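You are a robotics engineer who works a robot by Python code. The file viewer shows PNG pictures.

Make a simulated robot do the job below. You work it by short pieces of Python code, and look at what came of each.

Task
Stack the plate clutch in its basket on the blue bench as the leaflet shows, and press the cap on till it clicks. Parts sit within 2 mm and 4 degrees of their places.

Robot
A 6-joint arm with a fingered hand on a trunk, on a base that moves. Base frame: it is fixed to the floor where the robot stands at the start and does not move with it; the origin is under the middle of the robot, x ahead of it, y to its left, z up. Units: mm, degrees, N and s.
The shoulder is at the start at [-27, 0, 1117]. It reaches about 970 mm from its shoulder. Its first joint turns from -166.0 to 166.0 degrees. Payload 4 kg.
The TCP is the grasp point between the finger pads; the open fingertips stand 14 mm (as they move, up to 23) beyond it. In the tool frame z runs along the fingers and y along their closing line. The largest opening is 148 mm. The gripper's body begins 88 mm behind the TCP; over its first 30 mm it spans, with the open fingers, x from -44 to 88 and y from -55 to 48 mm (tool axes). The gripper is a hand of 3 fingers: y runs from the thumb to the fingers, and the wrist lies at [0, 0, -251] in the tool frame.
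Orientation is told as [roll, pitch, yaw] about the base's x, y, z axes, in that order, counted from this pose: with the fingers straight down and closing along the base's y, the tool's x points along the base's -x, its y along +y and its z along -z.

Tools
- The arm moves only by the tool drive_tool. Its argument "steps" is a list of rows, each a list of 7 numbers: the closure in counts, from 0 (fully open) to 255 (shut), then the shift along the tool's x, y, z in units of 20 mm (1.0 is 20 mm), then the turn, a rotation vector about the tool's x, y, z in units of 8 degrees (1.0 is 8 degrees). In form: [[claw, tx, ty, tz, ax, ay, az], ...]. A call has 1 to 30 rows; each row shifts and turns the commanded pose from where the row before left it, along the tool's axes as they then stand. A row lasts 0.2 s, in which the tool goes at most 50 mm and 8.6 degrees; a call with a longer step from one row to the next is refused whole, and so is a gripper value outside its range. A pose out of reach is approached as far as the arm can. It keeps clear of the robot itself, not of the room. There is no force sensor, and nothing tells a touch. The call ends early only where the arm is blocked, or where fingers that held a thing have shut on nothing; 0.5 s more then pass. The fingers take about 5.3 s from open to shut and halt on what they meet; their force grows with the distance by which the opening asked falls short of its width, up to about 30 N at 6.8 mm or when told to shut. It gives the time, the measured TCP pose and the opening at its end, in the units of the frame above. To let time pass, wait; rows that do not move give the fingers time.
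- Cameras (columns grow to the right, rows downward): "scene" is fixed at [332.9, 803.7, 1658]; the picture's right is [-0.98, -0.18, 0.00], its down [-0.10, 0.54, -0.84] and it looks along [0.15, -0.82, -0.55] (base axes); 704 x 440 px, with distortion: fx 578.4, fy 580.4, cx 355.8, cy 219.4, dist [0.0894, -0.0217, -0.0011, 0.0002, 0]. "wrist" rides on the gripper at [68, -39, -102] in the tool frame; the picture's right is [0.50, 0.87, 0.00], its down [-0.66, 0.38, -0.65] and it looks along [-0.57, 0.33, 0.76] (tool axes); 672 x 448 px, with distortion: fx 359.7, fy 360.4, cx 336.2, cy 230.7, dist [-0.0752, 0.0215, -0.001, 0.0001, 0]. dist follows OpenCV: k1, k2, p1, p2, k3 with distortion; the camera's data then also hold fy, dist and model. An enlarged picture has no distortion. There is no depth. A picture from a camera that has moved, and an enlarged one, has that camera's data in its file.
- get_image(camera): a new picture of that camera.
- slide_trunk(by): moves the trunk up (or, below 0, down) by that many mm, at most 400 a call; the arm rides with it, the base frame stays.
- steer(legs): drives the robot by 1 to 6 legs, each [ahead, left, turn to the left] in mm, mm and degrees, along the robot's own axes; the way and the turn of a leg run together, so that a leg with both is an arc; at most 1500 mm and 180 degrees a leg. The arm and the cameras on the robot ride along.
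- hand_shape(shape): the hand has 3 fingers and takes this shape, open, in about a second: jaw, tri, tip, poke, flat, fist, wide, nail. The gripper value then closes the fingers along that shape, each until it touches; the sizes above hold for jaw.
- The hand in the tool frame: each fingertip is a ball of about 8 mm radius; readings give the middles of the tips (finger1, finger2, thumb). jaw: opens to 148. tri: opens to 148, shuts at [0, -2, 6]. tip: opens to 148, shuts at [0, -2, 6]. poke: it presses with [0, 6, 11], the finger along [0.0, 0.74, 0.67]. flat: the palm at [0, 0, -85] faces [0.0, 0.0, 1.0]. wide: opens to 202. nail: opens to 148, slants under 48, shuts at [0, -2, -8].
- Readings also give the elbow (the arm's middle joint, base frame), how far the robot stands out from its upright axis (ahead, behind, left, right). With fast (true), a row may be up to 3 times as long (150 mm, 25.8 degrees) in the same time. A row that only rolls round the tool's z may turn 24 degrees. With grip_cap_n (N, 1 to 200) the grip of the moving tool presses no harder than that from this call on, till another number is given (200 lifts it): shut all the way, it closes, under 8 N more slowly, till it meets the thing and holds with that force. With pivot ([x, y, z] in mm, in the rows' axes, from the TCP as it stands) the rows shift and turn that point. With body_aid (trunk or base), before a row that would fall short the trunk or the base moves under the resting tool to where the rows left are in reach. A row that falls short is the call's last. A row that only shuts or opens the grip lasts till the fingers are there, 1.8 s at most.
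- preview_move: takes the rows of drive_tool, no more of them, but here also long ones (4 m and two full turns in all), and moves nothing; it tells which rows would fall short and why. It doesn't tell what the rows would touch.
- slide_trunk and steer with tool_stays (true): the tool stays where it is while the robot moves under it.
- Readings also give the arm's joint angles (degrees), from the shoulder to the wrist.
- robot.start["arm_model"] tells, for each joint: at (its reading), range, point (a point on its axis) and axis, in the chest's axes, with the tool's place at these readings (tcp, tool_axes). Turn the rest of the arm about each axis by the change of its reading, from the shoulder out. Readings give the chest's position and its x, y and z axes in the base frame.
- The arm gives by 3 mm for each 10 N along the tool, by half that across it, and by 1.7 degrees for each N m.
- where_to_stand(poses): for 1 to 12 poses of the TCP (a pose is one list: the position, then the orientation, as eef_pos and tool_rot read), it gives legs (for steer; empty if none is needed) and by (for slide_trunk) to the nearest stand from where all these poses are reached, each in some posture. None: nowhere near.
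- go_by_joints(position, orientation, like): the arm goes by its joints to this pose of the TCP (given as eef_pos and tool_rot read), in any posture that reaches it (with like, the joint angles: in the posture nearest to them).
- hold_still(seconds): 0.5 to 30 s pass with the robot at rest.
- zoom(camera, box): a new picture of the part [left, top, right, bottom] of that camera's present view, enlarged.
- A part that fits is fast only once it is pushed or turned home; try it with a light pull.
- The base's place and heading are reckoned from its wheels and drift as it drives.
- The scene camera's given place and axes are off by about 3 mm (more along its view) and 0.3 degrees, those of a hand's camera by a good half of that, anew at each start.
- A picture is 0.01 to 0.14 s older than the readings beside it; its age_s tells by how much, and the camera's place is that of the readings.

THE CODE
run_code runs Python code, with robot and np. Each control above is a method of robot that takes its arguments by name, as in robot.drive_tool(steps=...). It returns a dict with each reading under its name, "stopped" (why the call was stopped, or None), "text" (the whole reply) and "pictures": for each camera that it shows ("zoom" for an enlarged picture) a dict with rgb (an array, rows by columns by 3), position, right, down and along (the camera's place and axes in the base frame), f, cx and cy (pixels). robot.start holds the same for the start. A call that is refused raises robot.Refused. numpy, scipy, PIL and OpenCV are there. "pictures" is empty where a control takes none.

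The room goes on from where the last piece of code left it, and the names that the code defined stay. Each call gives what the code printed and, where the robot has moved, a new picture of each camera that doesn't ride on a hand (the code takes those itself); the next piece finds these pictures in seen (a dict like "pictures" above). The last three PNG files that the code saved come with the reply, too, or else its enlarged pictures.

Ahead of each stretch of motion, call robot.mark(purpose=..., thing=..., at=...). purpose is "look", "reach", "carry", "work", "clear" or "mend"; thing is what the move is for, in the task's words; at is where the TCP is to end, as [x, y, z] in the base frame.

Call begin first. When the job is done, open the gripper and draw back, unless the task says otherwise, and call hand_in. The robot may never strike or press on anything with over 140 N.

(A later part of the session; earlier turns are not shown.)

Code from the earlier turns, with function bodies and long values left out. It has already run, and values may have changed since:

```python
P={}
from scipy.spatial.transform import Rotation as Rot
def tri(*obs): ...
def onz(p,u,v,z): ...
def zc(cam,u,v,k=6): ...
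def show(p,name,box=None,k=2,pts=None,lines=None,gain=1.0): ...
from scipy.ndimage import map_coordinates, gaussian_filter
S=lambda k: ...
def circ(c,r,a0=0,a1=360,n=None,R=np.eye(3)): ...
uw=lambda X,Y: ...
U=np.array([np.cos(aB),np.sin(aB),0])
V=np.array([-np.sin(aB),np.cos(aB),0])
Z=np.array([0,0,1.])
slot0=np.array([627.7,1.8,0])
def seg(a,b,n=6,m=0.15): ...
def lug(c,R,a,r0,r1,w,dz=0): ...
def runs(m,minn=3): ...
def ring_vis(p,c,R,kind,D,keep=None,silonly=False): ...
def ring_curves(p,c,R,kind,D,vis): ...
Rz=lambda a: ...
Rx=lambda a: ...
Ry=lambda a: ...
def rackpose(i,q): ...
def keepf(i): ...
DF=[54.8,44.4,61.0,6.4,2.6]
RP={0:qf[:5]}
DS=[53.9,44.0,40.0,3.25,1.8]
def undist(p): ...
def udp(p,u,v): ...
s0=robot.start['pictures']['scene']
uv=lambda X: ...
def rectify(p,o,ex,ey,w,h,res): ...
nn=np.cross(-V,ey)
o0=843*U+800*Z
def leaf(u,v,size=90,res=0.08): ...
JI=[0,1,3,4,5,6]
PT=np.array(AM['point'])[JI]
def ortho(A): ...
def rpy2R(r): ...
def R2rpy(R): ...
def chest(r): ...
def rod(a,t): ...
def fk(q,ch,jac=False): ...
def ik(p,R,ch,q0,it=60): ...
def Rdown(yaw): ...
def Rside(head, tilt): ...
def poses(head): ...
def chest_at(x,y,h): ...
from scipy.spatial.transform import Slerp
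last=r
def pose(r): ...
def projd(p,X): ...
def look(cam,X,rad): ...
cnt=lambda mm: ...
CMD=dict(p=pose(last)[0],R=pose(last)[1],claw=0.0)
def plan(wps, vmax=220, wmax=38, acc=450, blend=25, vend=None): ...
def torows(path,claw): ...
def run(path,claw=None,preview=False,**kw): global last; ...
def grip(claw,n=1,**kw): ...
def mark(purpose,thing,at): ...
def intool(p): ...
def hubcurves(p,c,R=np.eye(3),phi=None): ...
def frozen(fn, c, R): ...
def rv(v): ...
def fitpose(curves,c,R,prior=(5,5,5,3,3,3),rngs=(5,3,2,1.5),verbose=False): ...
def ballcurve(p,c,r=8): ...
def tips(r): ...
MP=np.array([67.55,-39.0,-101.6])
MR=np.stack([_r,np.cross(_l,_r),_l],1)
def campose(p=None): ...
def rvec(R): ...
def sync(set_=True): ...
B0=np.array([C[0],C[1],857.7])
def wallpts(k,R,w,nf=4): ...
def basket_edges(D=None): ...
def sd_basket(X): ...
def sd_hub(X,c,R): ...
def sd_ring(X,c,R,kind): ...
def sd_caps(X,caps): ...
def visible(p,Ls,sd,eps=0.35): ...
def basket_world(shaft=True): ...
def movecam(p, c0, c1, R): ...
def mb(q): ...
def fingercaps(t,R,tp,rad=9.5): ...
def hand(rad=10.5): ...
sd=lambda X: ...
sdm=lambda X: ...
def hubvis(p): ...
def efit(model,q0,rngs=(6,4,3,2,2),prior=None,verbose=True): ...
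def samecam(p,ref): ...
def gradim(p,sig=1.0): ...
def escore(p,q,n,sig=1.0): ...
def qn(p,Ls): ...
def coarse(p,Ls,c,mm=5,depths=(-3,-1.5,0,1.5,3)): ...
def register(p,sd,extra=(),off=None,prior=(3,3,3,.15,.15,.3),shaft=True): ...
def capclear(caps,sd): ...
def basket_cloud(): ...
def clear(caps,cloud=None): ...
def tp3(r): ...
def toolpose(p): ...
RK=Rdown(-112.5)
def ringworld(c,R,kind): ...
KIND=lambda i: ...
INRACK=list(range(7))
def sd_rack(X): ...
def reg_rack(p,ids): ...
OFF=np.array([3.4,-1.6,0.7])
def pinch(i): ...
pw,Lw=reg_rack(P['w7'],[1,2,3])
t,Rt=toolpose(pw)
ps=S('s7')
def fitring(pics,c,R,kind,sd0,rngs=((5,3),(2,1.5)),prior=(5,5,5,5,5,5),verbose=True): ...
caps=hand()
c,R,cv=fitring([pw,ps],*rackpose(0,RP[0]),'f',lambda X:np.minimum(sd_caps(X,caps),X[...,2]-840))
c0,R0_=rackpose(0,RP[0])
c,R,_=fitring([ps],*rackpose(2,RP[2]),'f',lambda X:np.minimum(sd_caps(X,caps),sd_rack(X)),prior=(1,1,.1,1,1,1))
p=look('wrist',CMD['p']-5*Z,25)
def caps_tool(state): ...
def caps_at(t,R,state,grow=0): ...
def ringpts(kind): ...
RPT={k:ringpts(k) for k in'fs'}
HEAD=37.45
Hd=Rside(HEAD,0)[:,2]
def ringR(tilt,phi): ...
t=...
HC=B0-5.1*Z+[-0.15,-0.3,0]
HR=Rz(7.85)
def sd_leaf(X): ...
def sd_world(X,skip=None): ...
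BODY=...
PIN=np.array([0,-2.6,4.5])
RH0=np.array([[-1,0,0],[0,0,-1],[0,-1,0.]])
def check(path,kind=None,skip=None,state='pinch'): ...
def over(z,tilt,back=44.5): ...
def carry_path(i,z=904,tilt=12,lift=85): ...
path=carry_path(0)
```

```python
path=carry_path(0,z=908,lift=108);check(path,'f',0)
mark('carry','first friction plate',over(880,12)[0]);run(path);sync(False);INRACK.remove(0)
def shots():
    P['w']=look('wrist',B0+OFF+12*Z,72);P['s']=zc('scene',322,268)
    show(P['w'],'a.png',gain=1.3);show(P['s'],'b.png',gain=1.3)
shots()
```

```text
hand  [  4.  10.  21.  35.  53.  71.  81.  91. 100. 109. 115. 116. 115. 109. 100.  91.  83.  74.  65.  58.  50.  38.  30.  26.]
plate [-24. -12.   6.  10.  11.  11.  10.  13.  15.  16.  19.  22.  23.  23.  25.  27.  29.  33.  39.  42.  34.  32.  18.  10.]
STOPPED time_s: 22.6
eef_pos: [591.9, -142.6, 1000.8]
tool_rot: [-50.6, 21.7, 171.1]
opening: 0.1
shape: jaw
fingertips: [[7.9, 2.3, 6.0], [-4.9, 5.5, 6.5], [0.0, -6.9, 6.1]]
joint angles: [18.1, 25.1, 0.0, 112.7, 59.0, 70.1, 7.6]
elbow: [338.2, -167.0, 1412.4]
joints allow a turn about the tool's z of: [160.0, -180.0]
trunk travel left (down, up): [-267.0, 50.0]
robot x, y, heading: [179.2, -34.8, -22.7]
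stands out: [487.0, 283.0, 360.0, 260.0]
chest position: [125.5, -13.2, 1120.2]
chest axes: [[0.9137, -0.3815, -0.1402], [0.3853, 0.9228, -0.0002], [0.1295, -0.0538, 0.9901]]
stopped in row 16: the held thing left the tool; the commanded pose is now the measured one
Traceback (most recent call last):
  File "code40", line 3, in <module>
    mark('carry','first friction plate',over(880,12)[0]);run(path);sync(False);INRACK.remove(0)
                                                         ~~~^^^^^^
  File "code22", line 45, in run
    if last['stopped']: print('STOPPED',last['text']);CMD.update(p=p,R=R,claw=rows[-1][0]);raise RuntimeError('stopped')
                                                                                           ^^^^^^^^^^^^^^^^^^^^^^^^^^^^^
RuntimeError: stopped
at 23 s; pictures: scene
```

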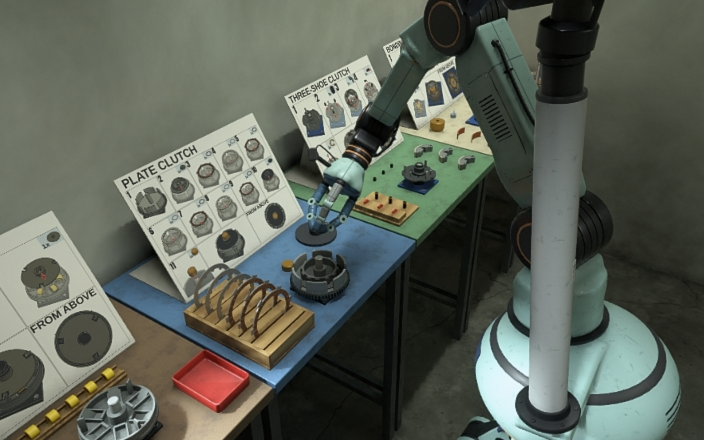

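```python
INRACK.remove(0)
w=robot.get_image(camera='wrist')['pictures']['wrist'];show(w,'a.png',gain=1.4)
s=robot.get_image(camera='scene')['pictures']['scene'];show(s,'b.png',gain=1.8)
p=zc('scene',290,295,3);show(p,'c.png',gain=1.4)
```

```text
at 23 s; pictures: a.png, b.png, c.png
```

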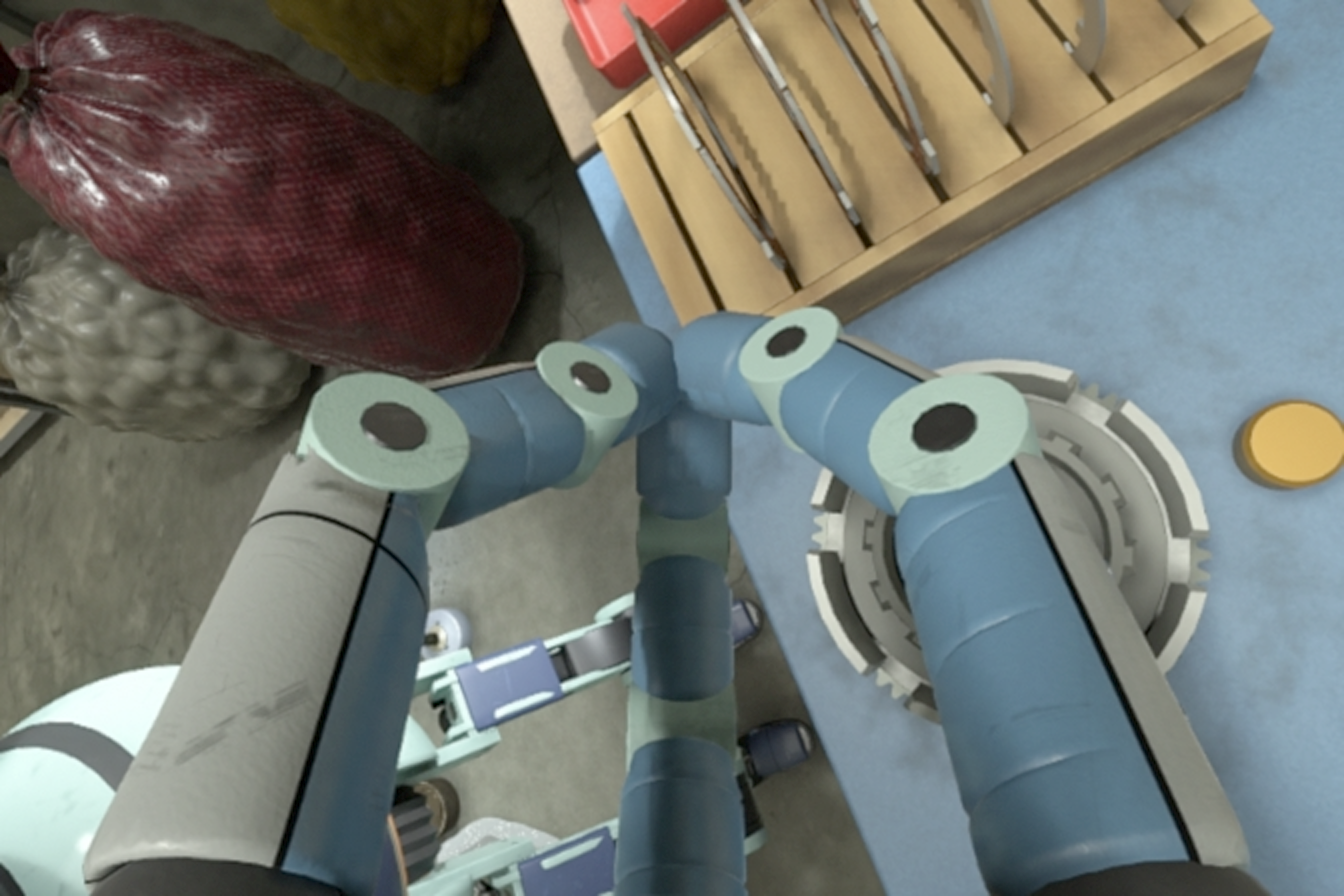

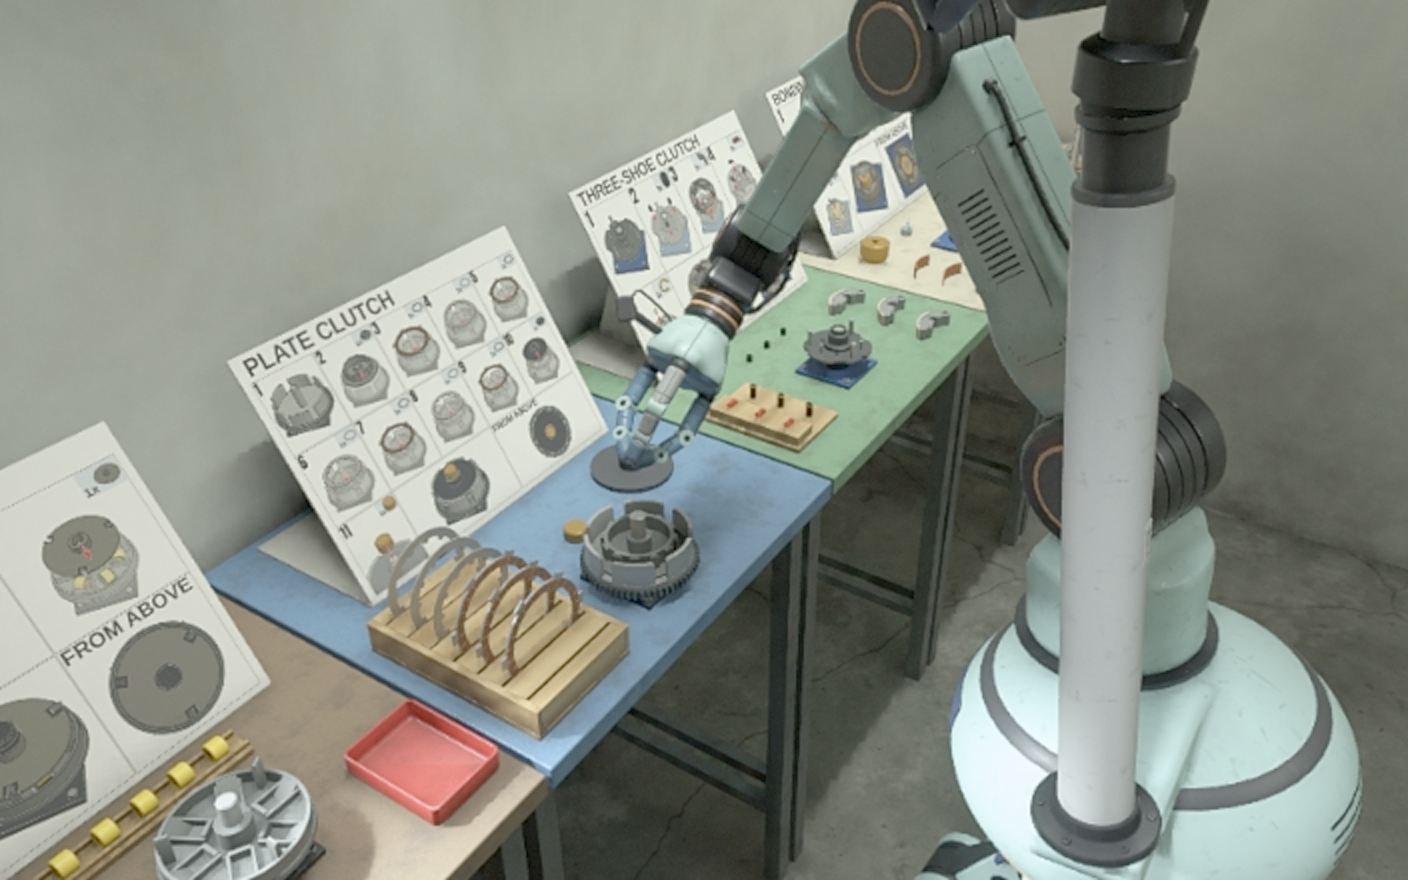

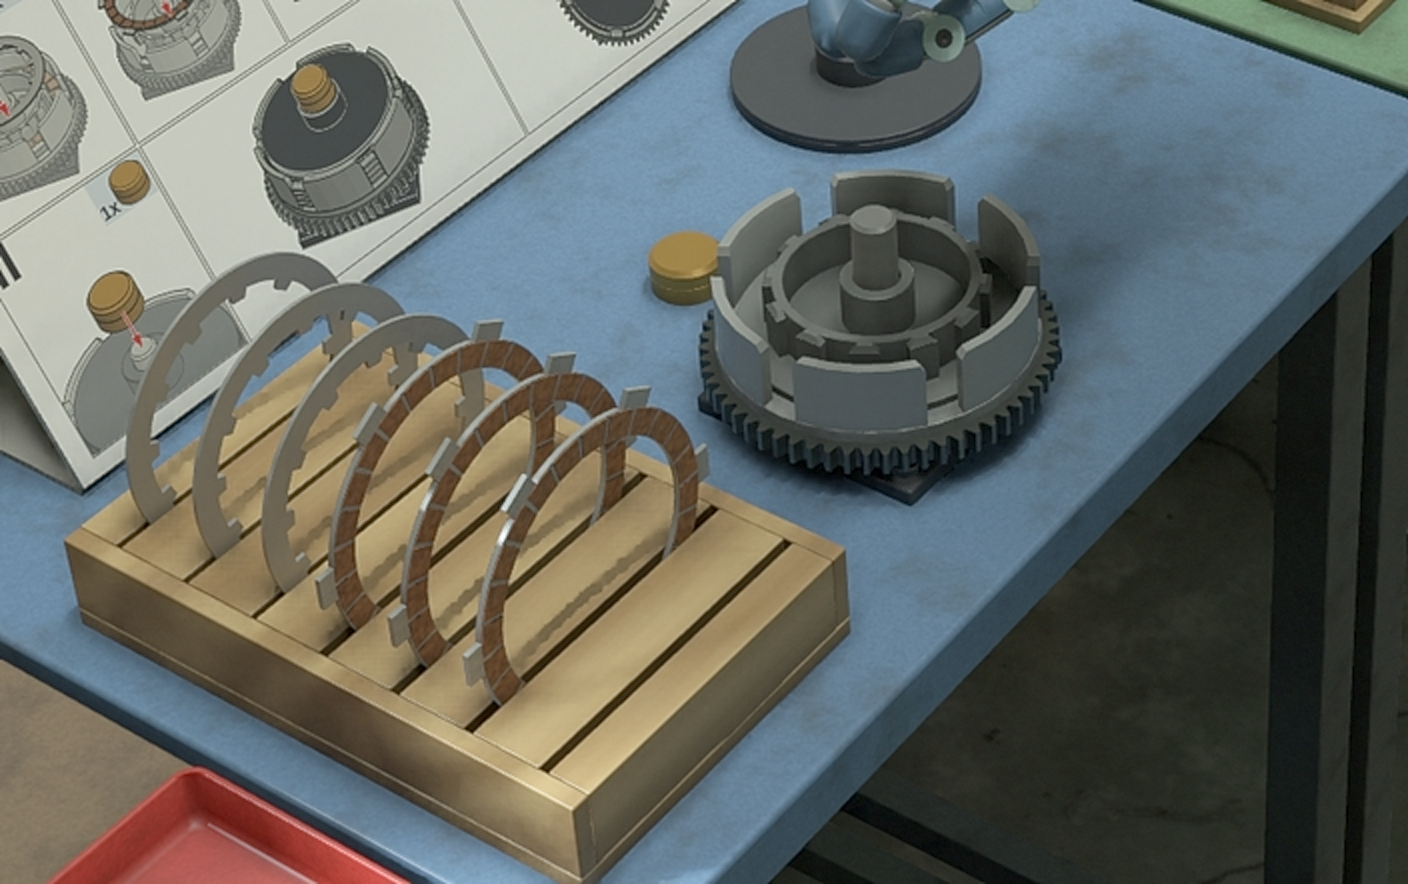

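```python
p=zc('wrist',290,370,2.8);show(p,'a.png',gain=1.4)
p=zc('scene',450,370,3);show(p,'b.png',gain=1.6)
p=zc('wrist',120,260,2.8);show(p,'c.png',gain=1.4)
```

```text
at 23 s; pictures: a.png, b.png, c.png
```

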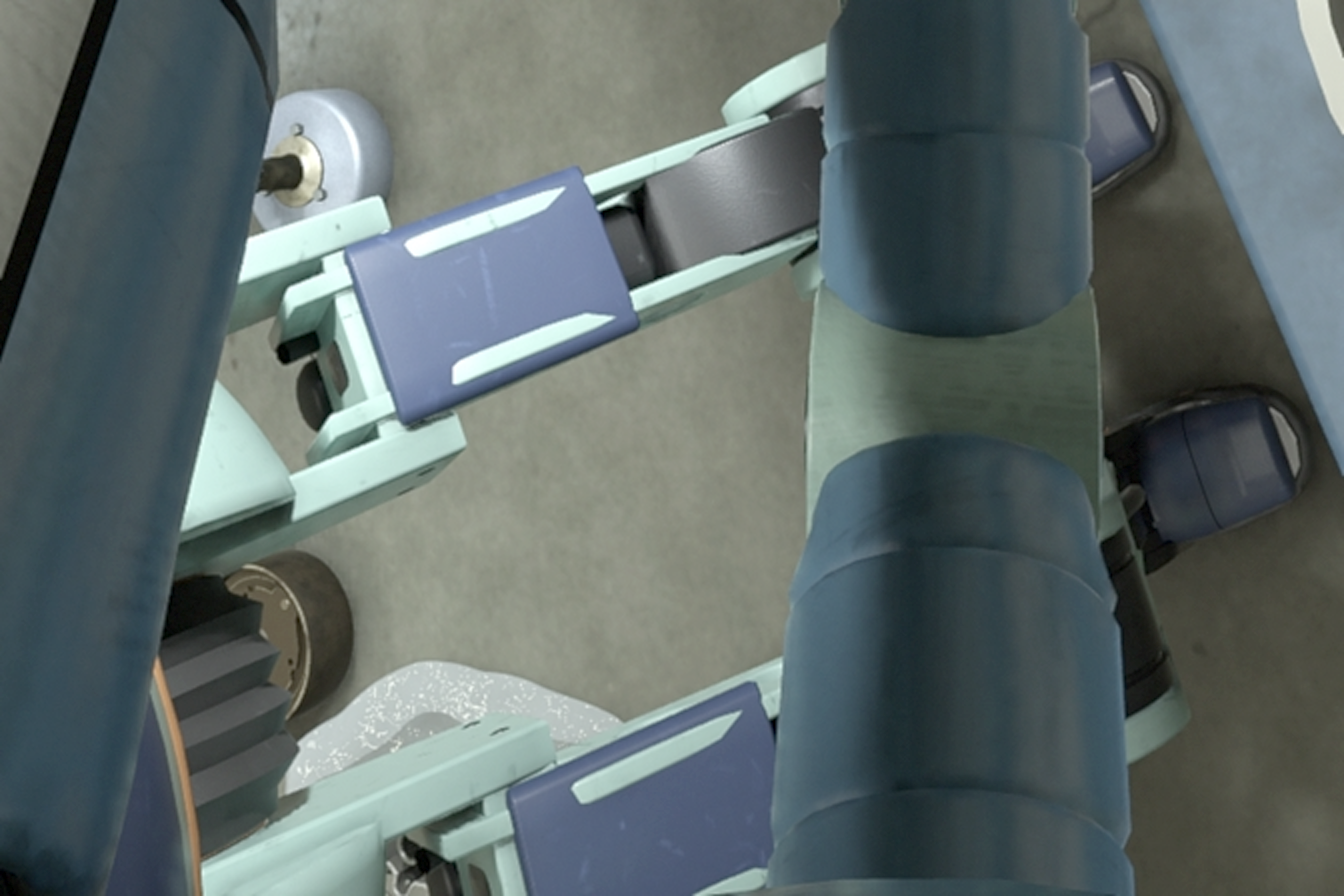

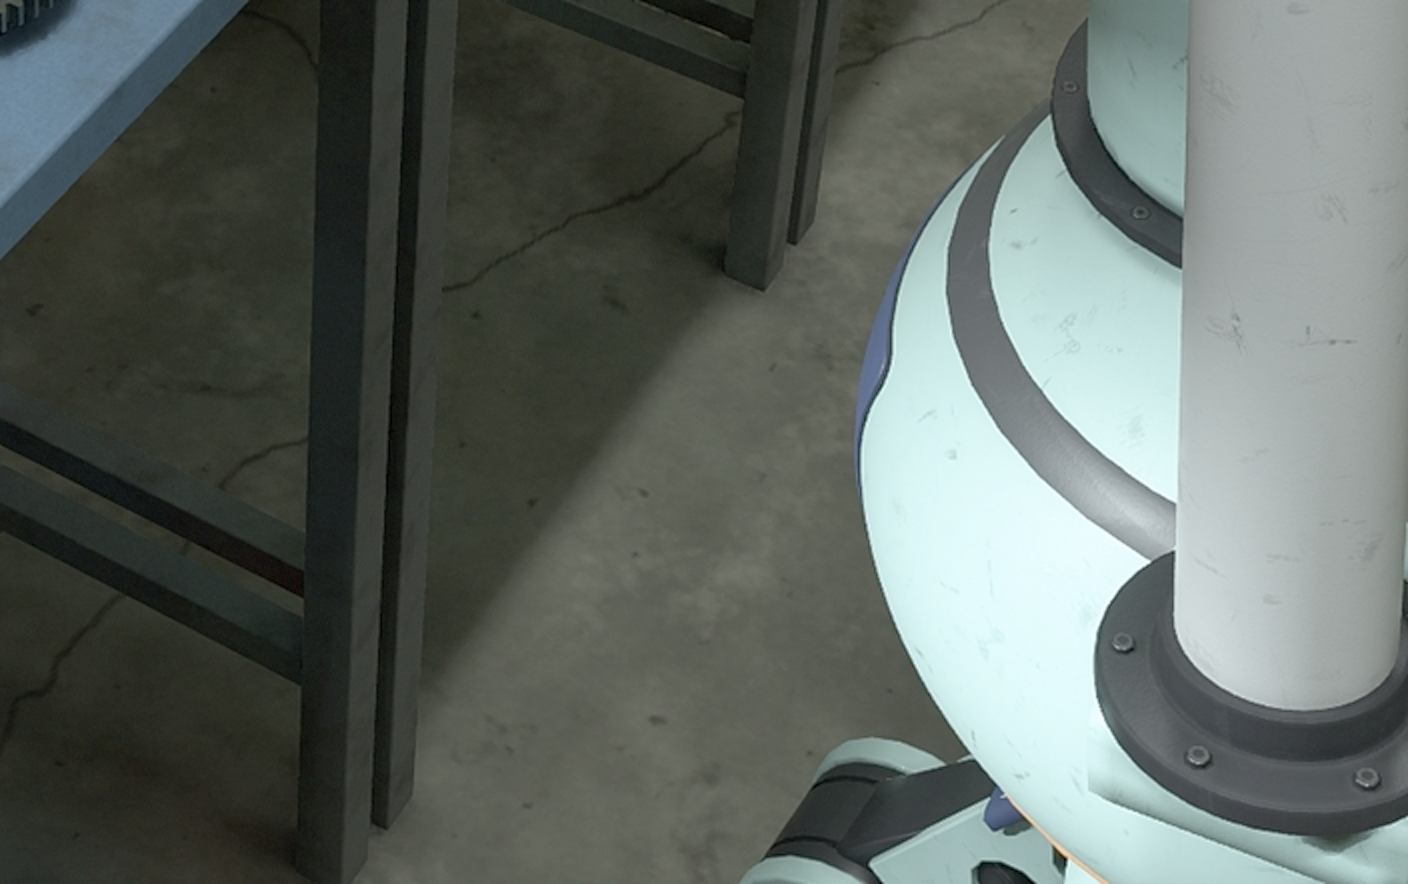

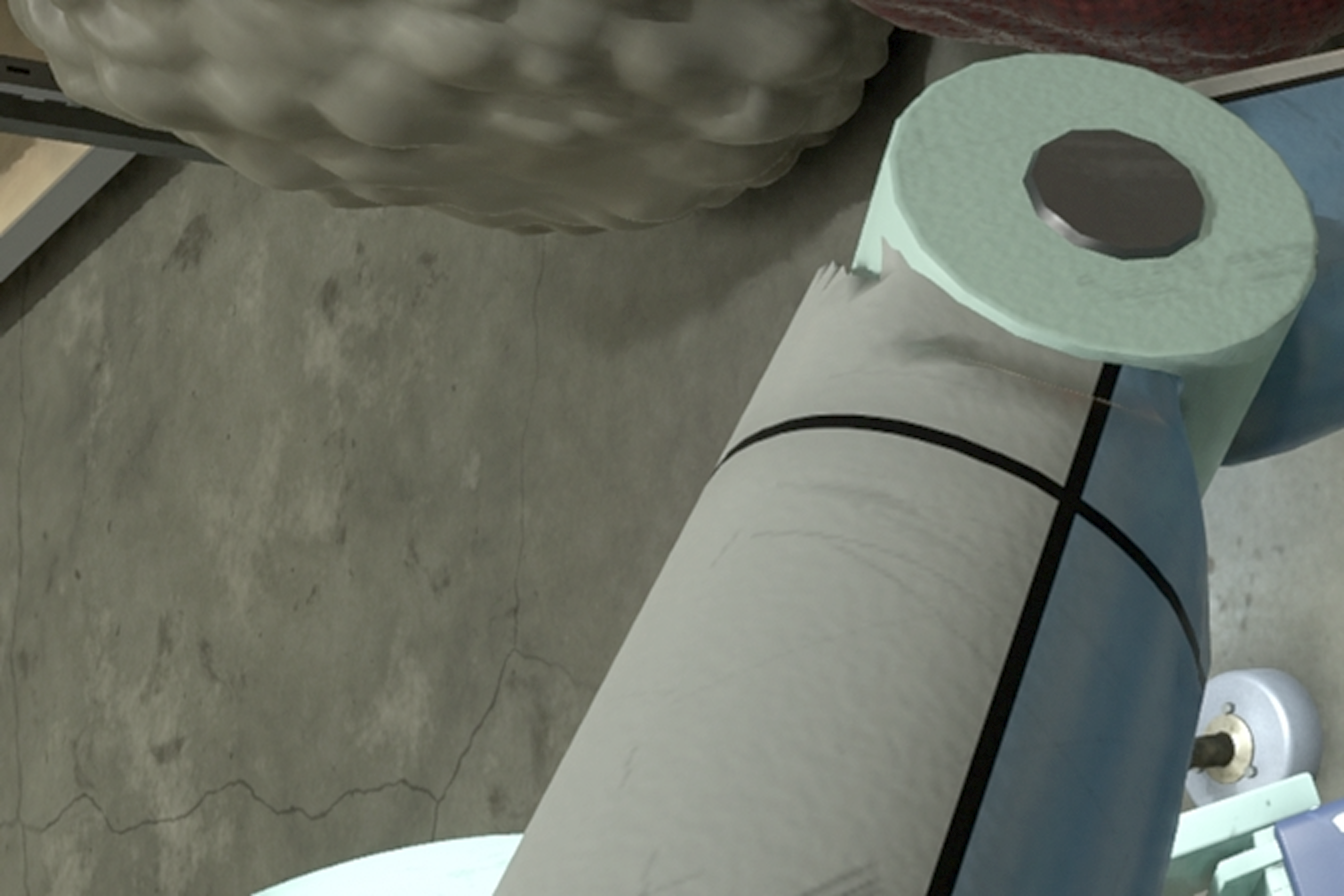

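```python
a=s['rgb'].astype(float);b=s0['rgb'].astype(float);g=np.median(b[:400,:380]/(a[:400,:380]+1),axis=(0,1));d=np.abs(gaussian_filter(a*g-b,(1,1,0))).max(2)
show(dict(rgb=np.dstack([np.clip(d*10,0,255).astype(np.uint8)]*3)),'a.png')
p=zc('scene',120,350,2.5);show(p,'b.png',gain=1.4)
p=zc('wrist',290,100,2.2);show(p,'c.png',gain=1.8)
print(robot.get_image(camera='scene')['text'])
```

```text
taken
at 23 s; pictures: a.png, b.png, c.png
```

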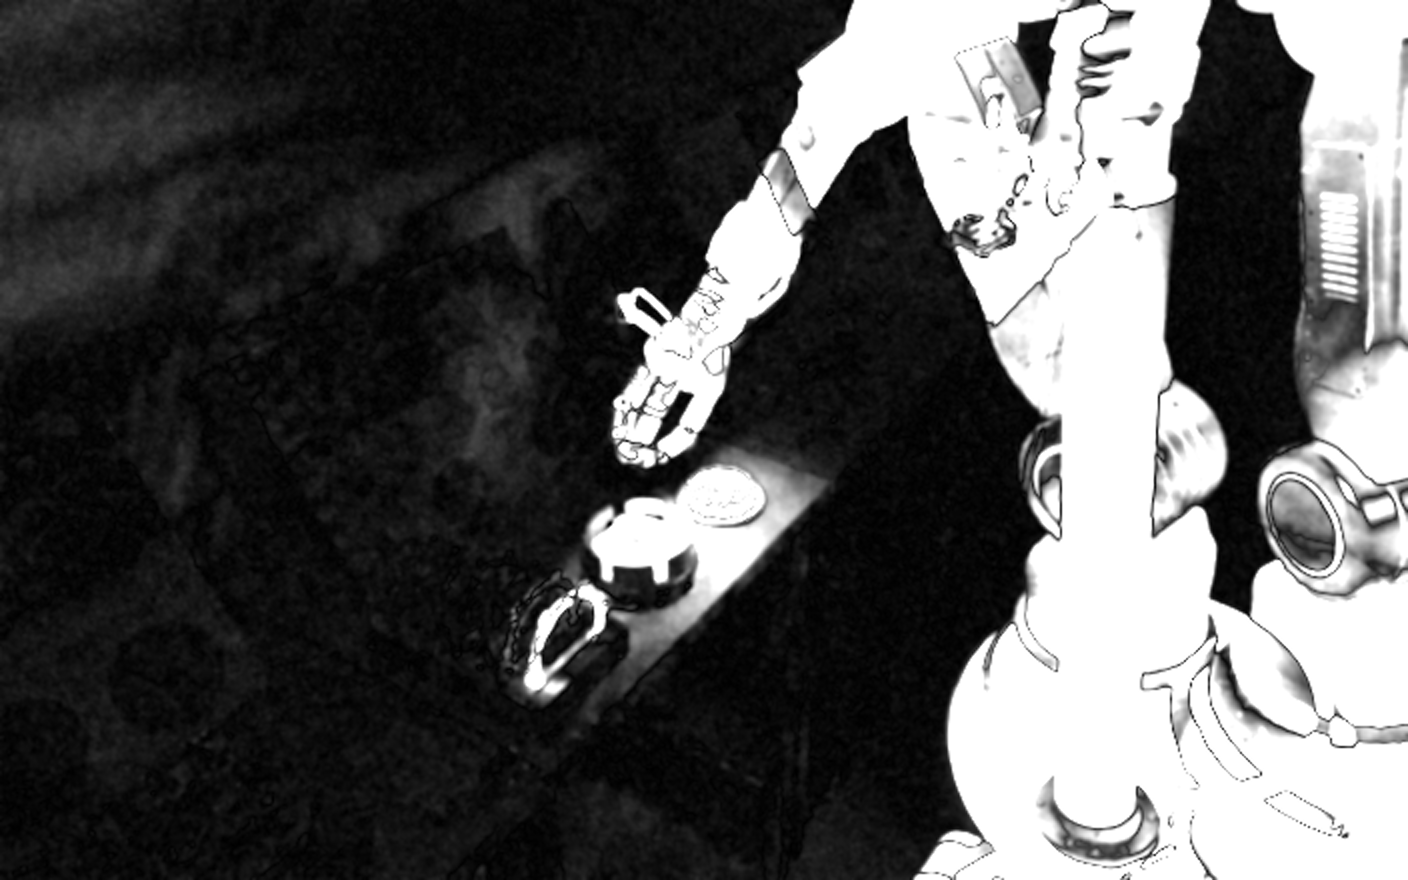

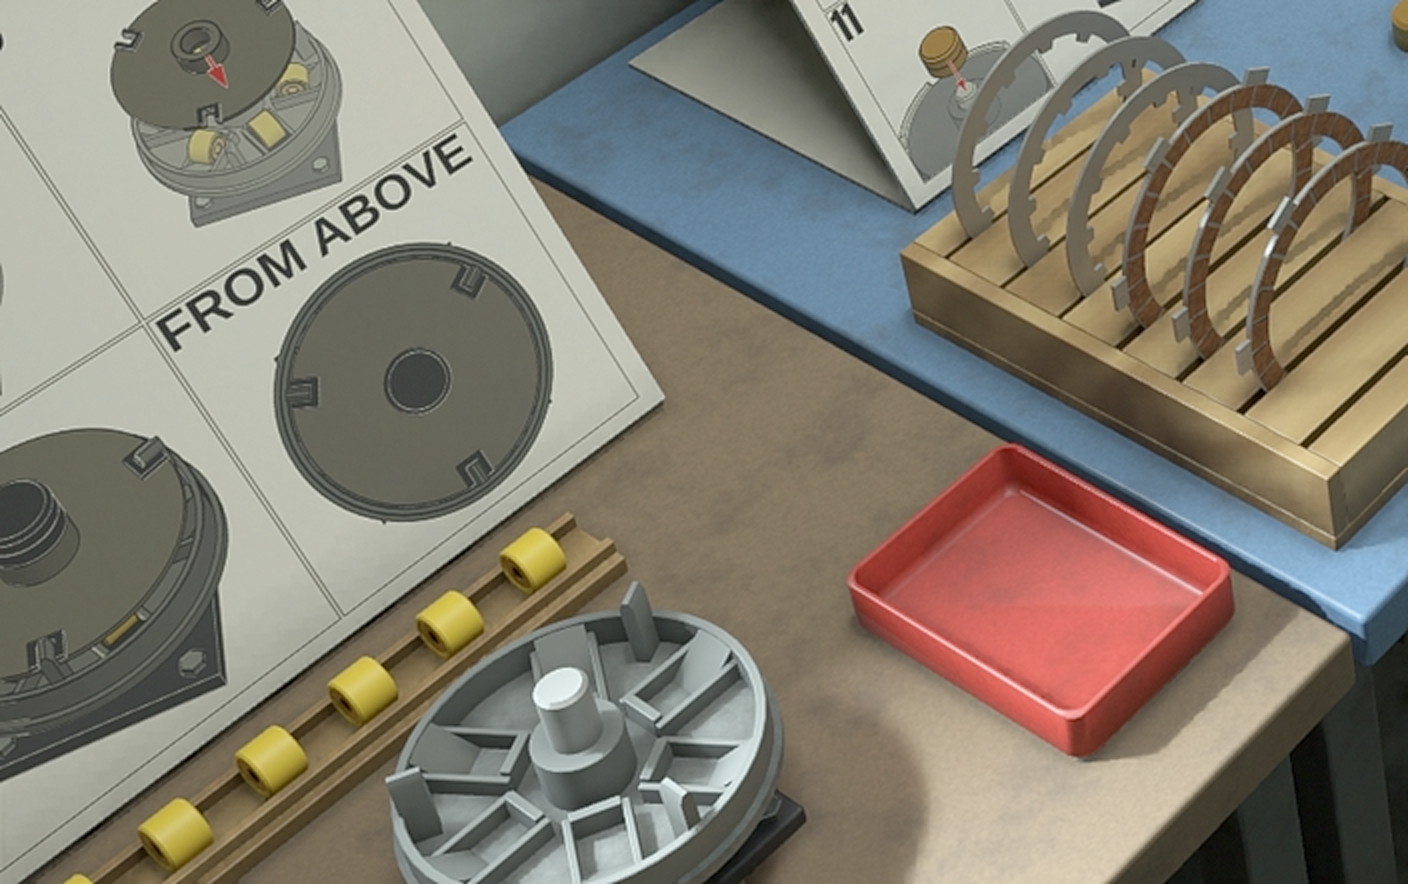

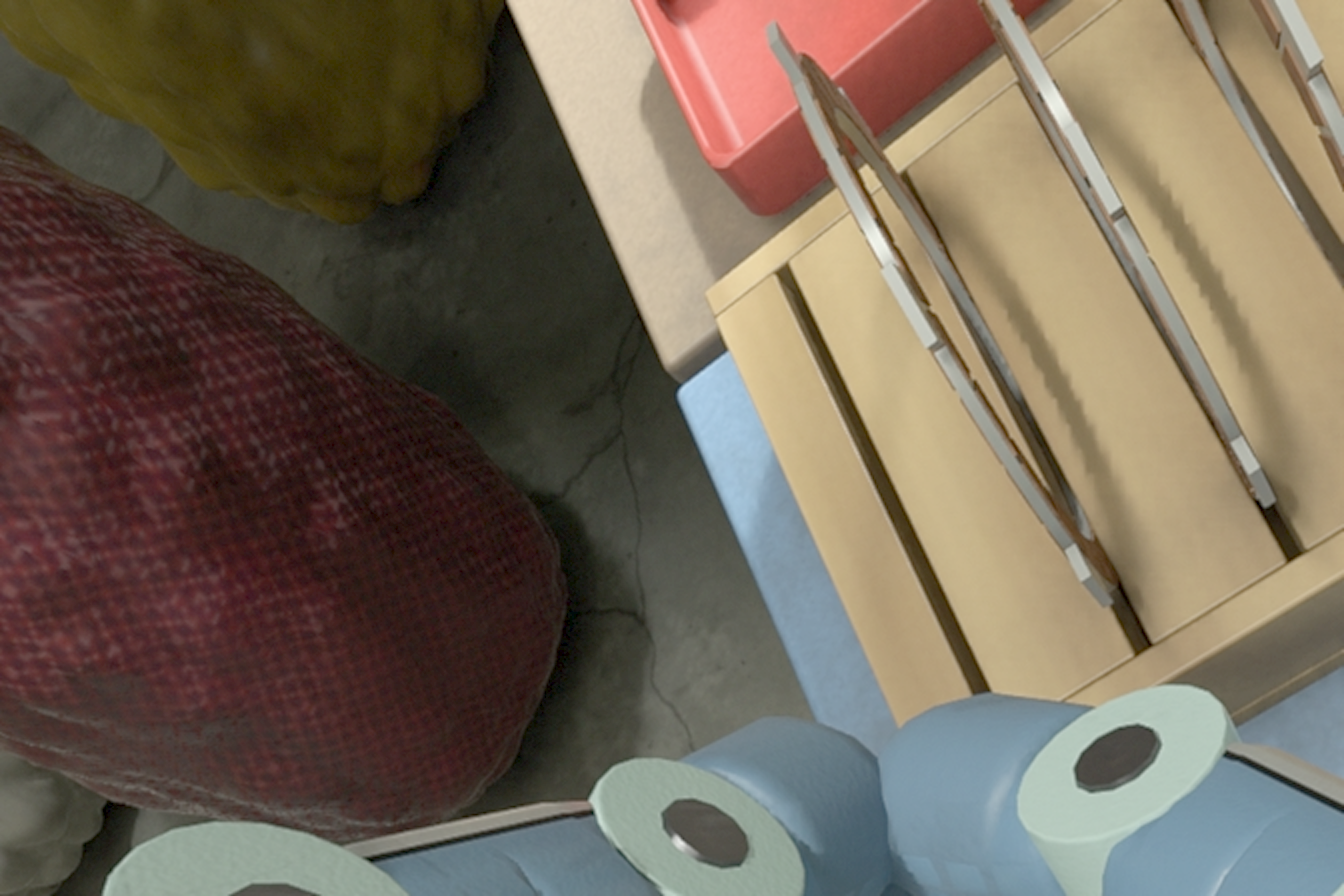

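```python
sync()
mark('mend','fallen friction plate',CMD['p'])
grip(0,3)
w=robot.get_image(camera='wrist')['pictures']['wrist'];show(w,'a.png',gain=1.5);W8=w
```

```text
cam-based pose [ 592.3  -142.56  998.62] vs cmd [ 0.4   0.04 -2.18] [-0.04 -0.14 -0.05] vs reading [ 0.4   0.04 -2.18] [-0.04 -0.14 -0.05]
rows 3 t 24.1 pos [ 592.  -142.8 1000.8] err [-0.1  -0.22  1.09] rot err [-0.09 -0.02  0.09] open 147.7 [[70.4, 40.4, 6.0], [-70.7, 40.4, 5.6], [0.1, -82.5, 5.7]]
at 24 s; pictures: scene, a.png
```

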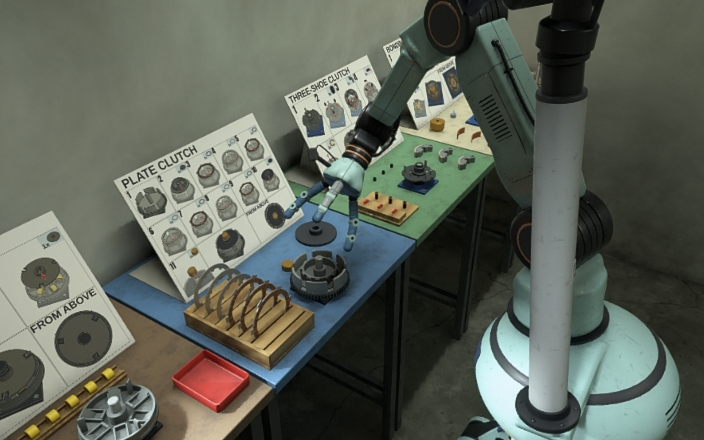

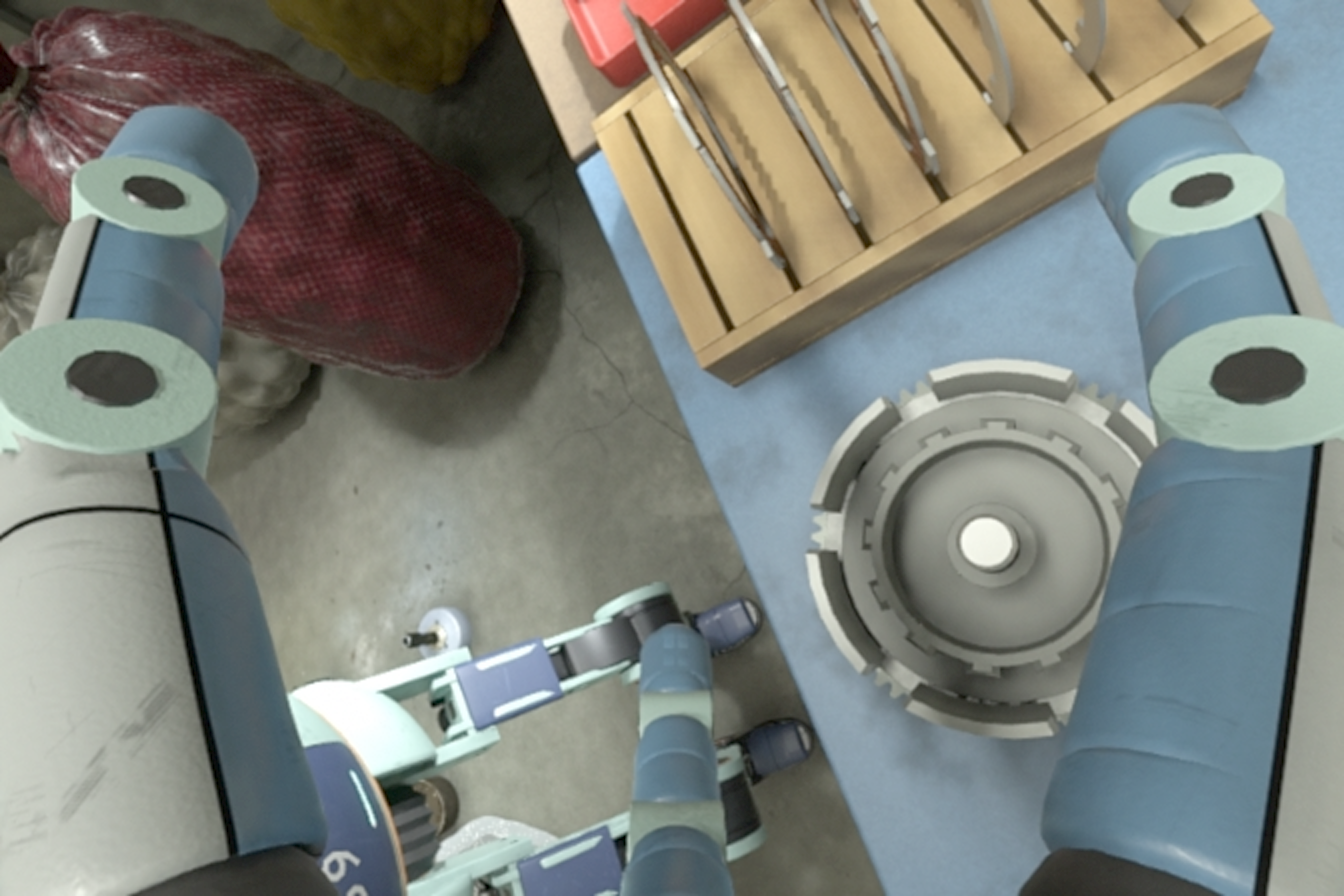

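```python
jq=lambda r:np.array(r['joint angles'])[JI]
def camto(pos,along,down):
    a=np.array(along,float);a/=np.linalg.norm(a);d=np.array(down,float);d-=a*(d@a);d/=np.linalg.norm(d);R=np.stack([np.cross(d,a),d,a],1)@MR.T;return np.asarray(pos)-R@MP,R
ch=chest(last)
for hd in(50,70,90):
  for cu,cv_,cz in((420,200,1100),(420,300,1050)):
    T,R=camto(cu*U+cv_*V+cz*Z,-Z+0.1*U,-Rz(hd)[:,0]);q,e=ik(T,R,ch,jq(last));print(hd,cu,cv_,uv(T),q.round(0),round(e,1),np.linalg.norm(rvec(R@CMD['R'].T)).round(0))
for n,q,z in(('blue thing',(445,632),30),('drum',(430,805),30),('cloth',(490,830),0),('footL',(735,622),30),('footR',(785,750),30),('sack',(480,350),0)): print(n,uv(onz(W8,*udp(W8,*uw(*q)),z)))
for u_,v_ in((450,200),(600,200)):
    X=u_*U+v_*V+15*Z;print(robot.where_to_stand(poses=[[*map(float,X),0,0,-50]])['text'])
```

```text
50 420 200 [435. 207. 973.] [ -4.   0. 157. 101.  37. -46.] 0.0 33.0
50 420 300 [435. 307. 923.] [-28.  15. 153. 141.  37. -68.] 0.0 33.0
70 420 200 [432. 207. 973.] [ -2.   4. 148.  73.  43. -39.] 0.0 43.0
70 420 300 [432. 307. 923.] [-22.  16. 145. 103.  34. -53.] 0.0 43.0
90 420 200 [430. 207. 972.] [ -4.   8. 139.  53.  49. -35.] 0.0 58.0
90 420 300 [430. 307. 922.] [-21.  19. 136.  71.  38. -39.] 0.0 58.0
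blue thing [-346.  343.   30.]
drum [-504.   52.   30.]
cloth [-405.  -31.    0.]
footL [223. 136.  30.]
footR [218. -68.  30.]
sack [-81. 848.   0.]
legs: None
by: None
legs: None
by: None
at 24 s; pictures: scene
```

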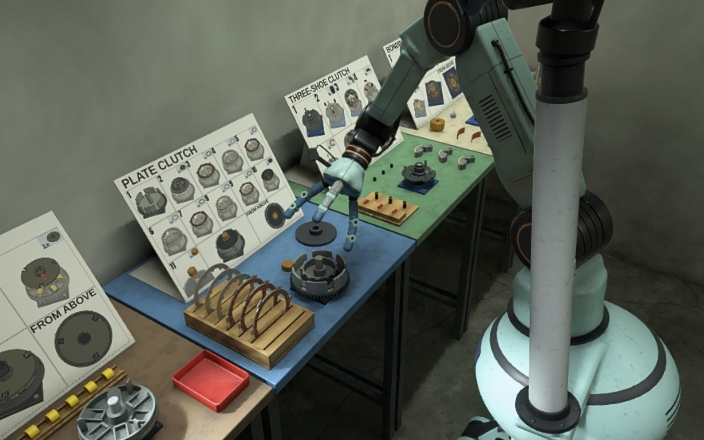

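```python
T,R=camto(425*U+270*V+1080*Z,-Z+0.1*U,-Rz(90)[:,0]);path=plan([(T,R)],vmax=180);check(path,state=148);run(path,preview=True)
mark('mend','fallen friction plate',T);run(path,0)
w=robot.get_image(camera='wrist')['pictures']['wrist'];show(w,'a.png',gain=1.7);W9=w
```

```text
hand  [64. 62. 55. 52. 52. 42. 50. 68. 75. 78.]
plate [99. 99. 99. 99. 99. 99. 99. 99. 99. 99.]
10 every row is in reach
fingertips at the last pose, as now bent (base frame): [[577.0, 125.0, 980.0], [513.0, 29.0, 897.0], [435.0, 125.0, 967.0]]
rows 10 t 26.4 pos [507.6  88.4 953.4] err [-0.15 -0.99  0.92] rot err [-0.06  0.26  0.16] open 147.7 [[70.4, 40.4, 6.0], [-70.7, 40.4, 5.6], [0.1, -82.5, 5.7]]
at 26 s; pictures: scene, a.png
```

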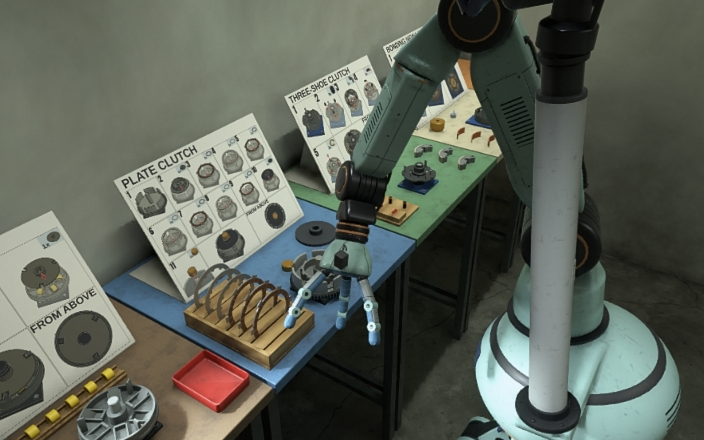

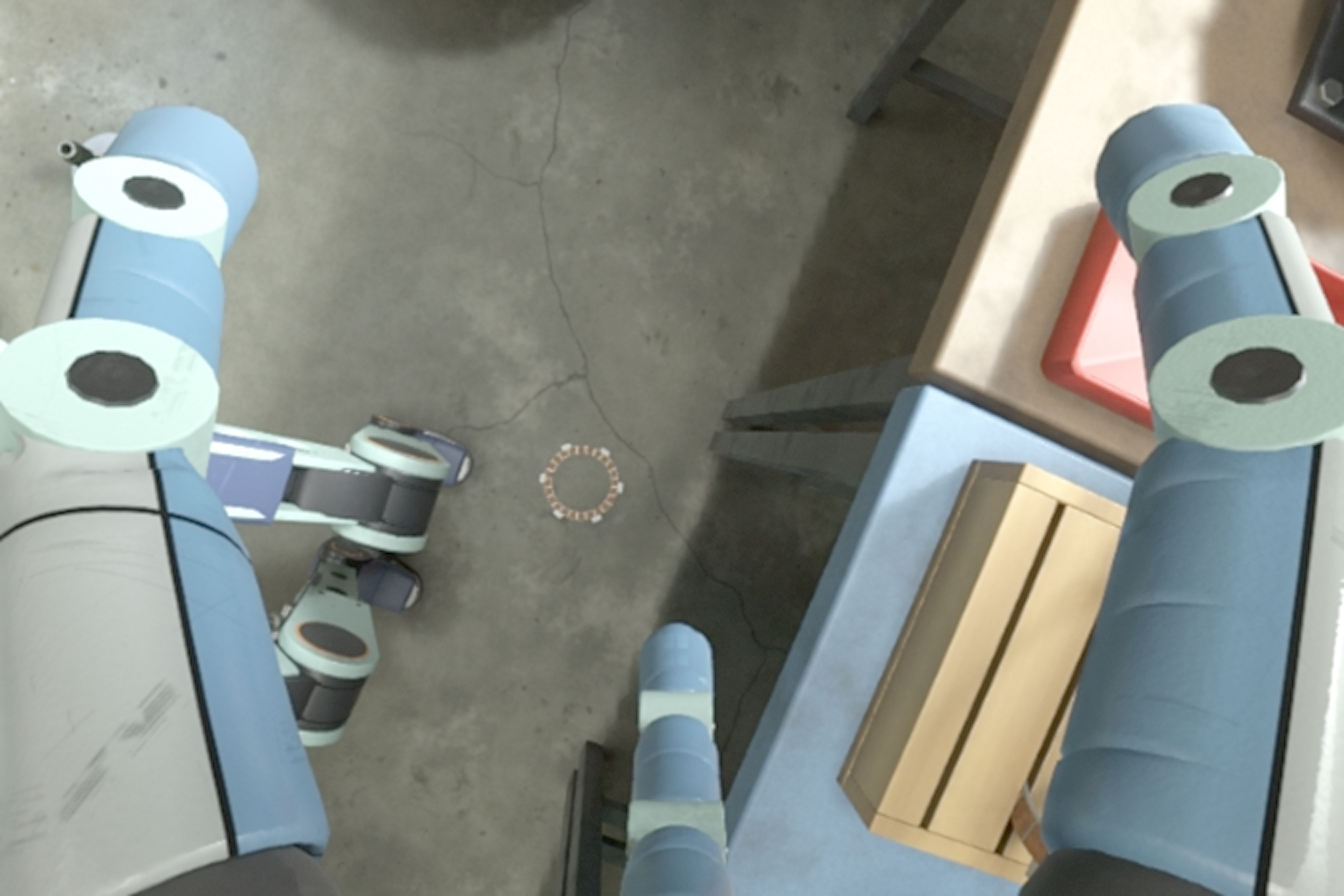

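```python
FP=onz(W9,*udp(W9,*uw(581,483)),1.5);print(FP,uv(FP))
P['w9']=look('wrist',FP,100);show(P['w9'],'a.png',gain=1.2)
for z in(300,200,150,100,60,30):
    o=[]
    for yaw in(-110,):
        r=robot.where_to_stand(poses=[[float(FP[0]),float(FP[1]),z,0,0,yaw]]);print(z,r['text'].replace('\n',' '))
path=[(np.r_[FP[:2],z],Rdown(-110)) for z in(800,600,400,200,15)]
run(path,preview=True)
print(PT,np.linalg.norm(PT[2]-PT[1]),np.linalg.norm(PT[4]-PT[2]))
```

```text
[454.7  12.2   1.5] [415. 185.   2.]
300 legs: [] by: -100.0
200 legs: [] by: -200.0
150 legs: [[0.0, 75.0, 0.0]] by: -200.0
100 legs: [[75.0, -150.0, 0.0]] by: -200.0
60 legs: None by: None
30 legs: None by: None
5 would fall short: row 1, 2, 3, 4, 5 (row 1: the arm can't take that pose from this posture; short by 18.0 mm and 4.0 degrees; no clear posture reaches the last pose from here; with body_aid the robot looks for a place from which the rows are in reach)
fingertips at the last pose, as now bent (base frame): [[517.0, 66.0, 9.0], [469.0, -68.0, 9.0], [377.0, 41.0, 9.0]]
[[  30.     0.  -167.5]
 [  30.     0.     0. ]
 [  59.4  -63.4  369.8]
 [ 108.4 -169.1  380.6]
 [ 204.4 -376.2  324.9]
 [ 214.2 -376.2  255.6]] 376.3455327222578 347.6849867336811
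at 26 s; pictures: scene, a.png
```

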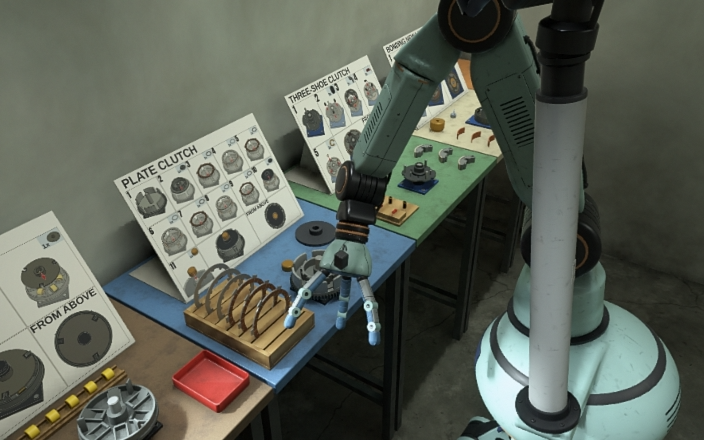

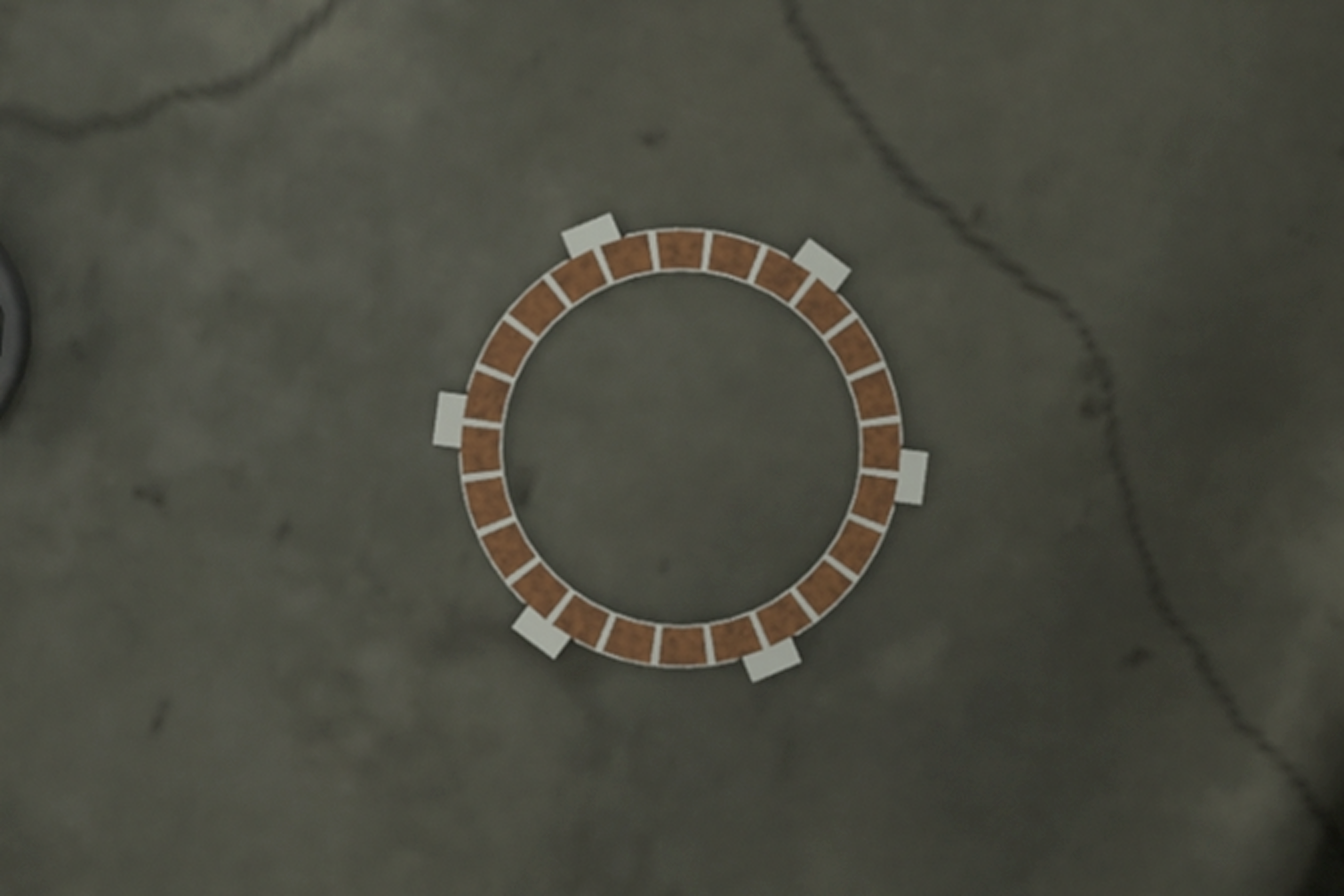

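```python
for z in(90,80,75,70,65):
    r=robot.where_to_stand(poses=[[float(FP[0]),float(FP[1]),z,0,0,-110]]);print(z,r['text'].replace('\n',' '))
def chest_gen(x,y,h,z,bow,fw=-58):
    R=Rz(h)@Ry(bow);return np.array([x,y,z])+Rz(h)[:,0]*fw,R
for bow in(8,15,20,25,30,35,40):
    ch_=chest_gen(0,0,0,0,bow,0);best=min(((fk([0,118,j3,0,0,0],ch_,True)[3][4],j3) for j3 in range(2,147,2)),key=lambda t:t[0][2]);print(bow,'wrist rel chest',best[0],'tcp',best[0][2]-251,best[1])
```

```text
90 legs: [[75.0, -150.0, 0.0]] by: -200.0
80 legs: [[75.0, -150.0, 0.0]] by: -200.0
75 legs: [[75.0, -150.0, 0.0]] by: -200.0
70 legs: [[0.0, 375.0, 0.0]] by: -200.0
65 legs: [[0.0, 375.0, 0.0], [0.0, 0.0, 15.0]] by: -200.0
8 wrist rel chest [ 311.84    0.   -602.71] tcp -853.7109478235734 60
15 wrist rel chest [ 272.38   -0.   -638.6 ] tcp -889.5954965929375 54
20 wrist rel chest [ 252.03   -0.   -661.64] tcp -912.6441353040296 48
25 wrist rel chest [ 217.65   -0.01 -682.25] tcp -933.2525348898258 44
30 wrist rel chest [ 193.71   -0.01 -700.37] tcp -951.3652469247679 38
35 wrist rel chest [ 156.17   -0.01 -715.74] tcp -966.7430288004393 34
40 wrist rel chest [ 129.55   -0.01 -728.37] tcp -979.3702402448203 28
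at 26 s; pictures: scene
```

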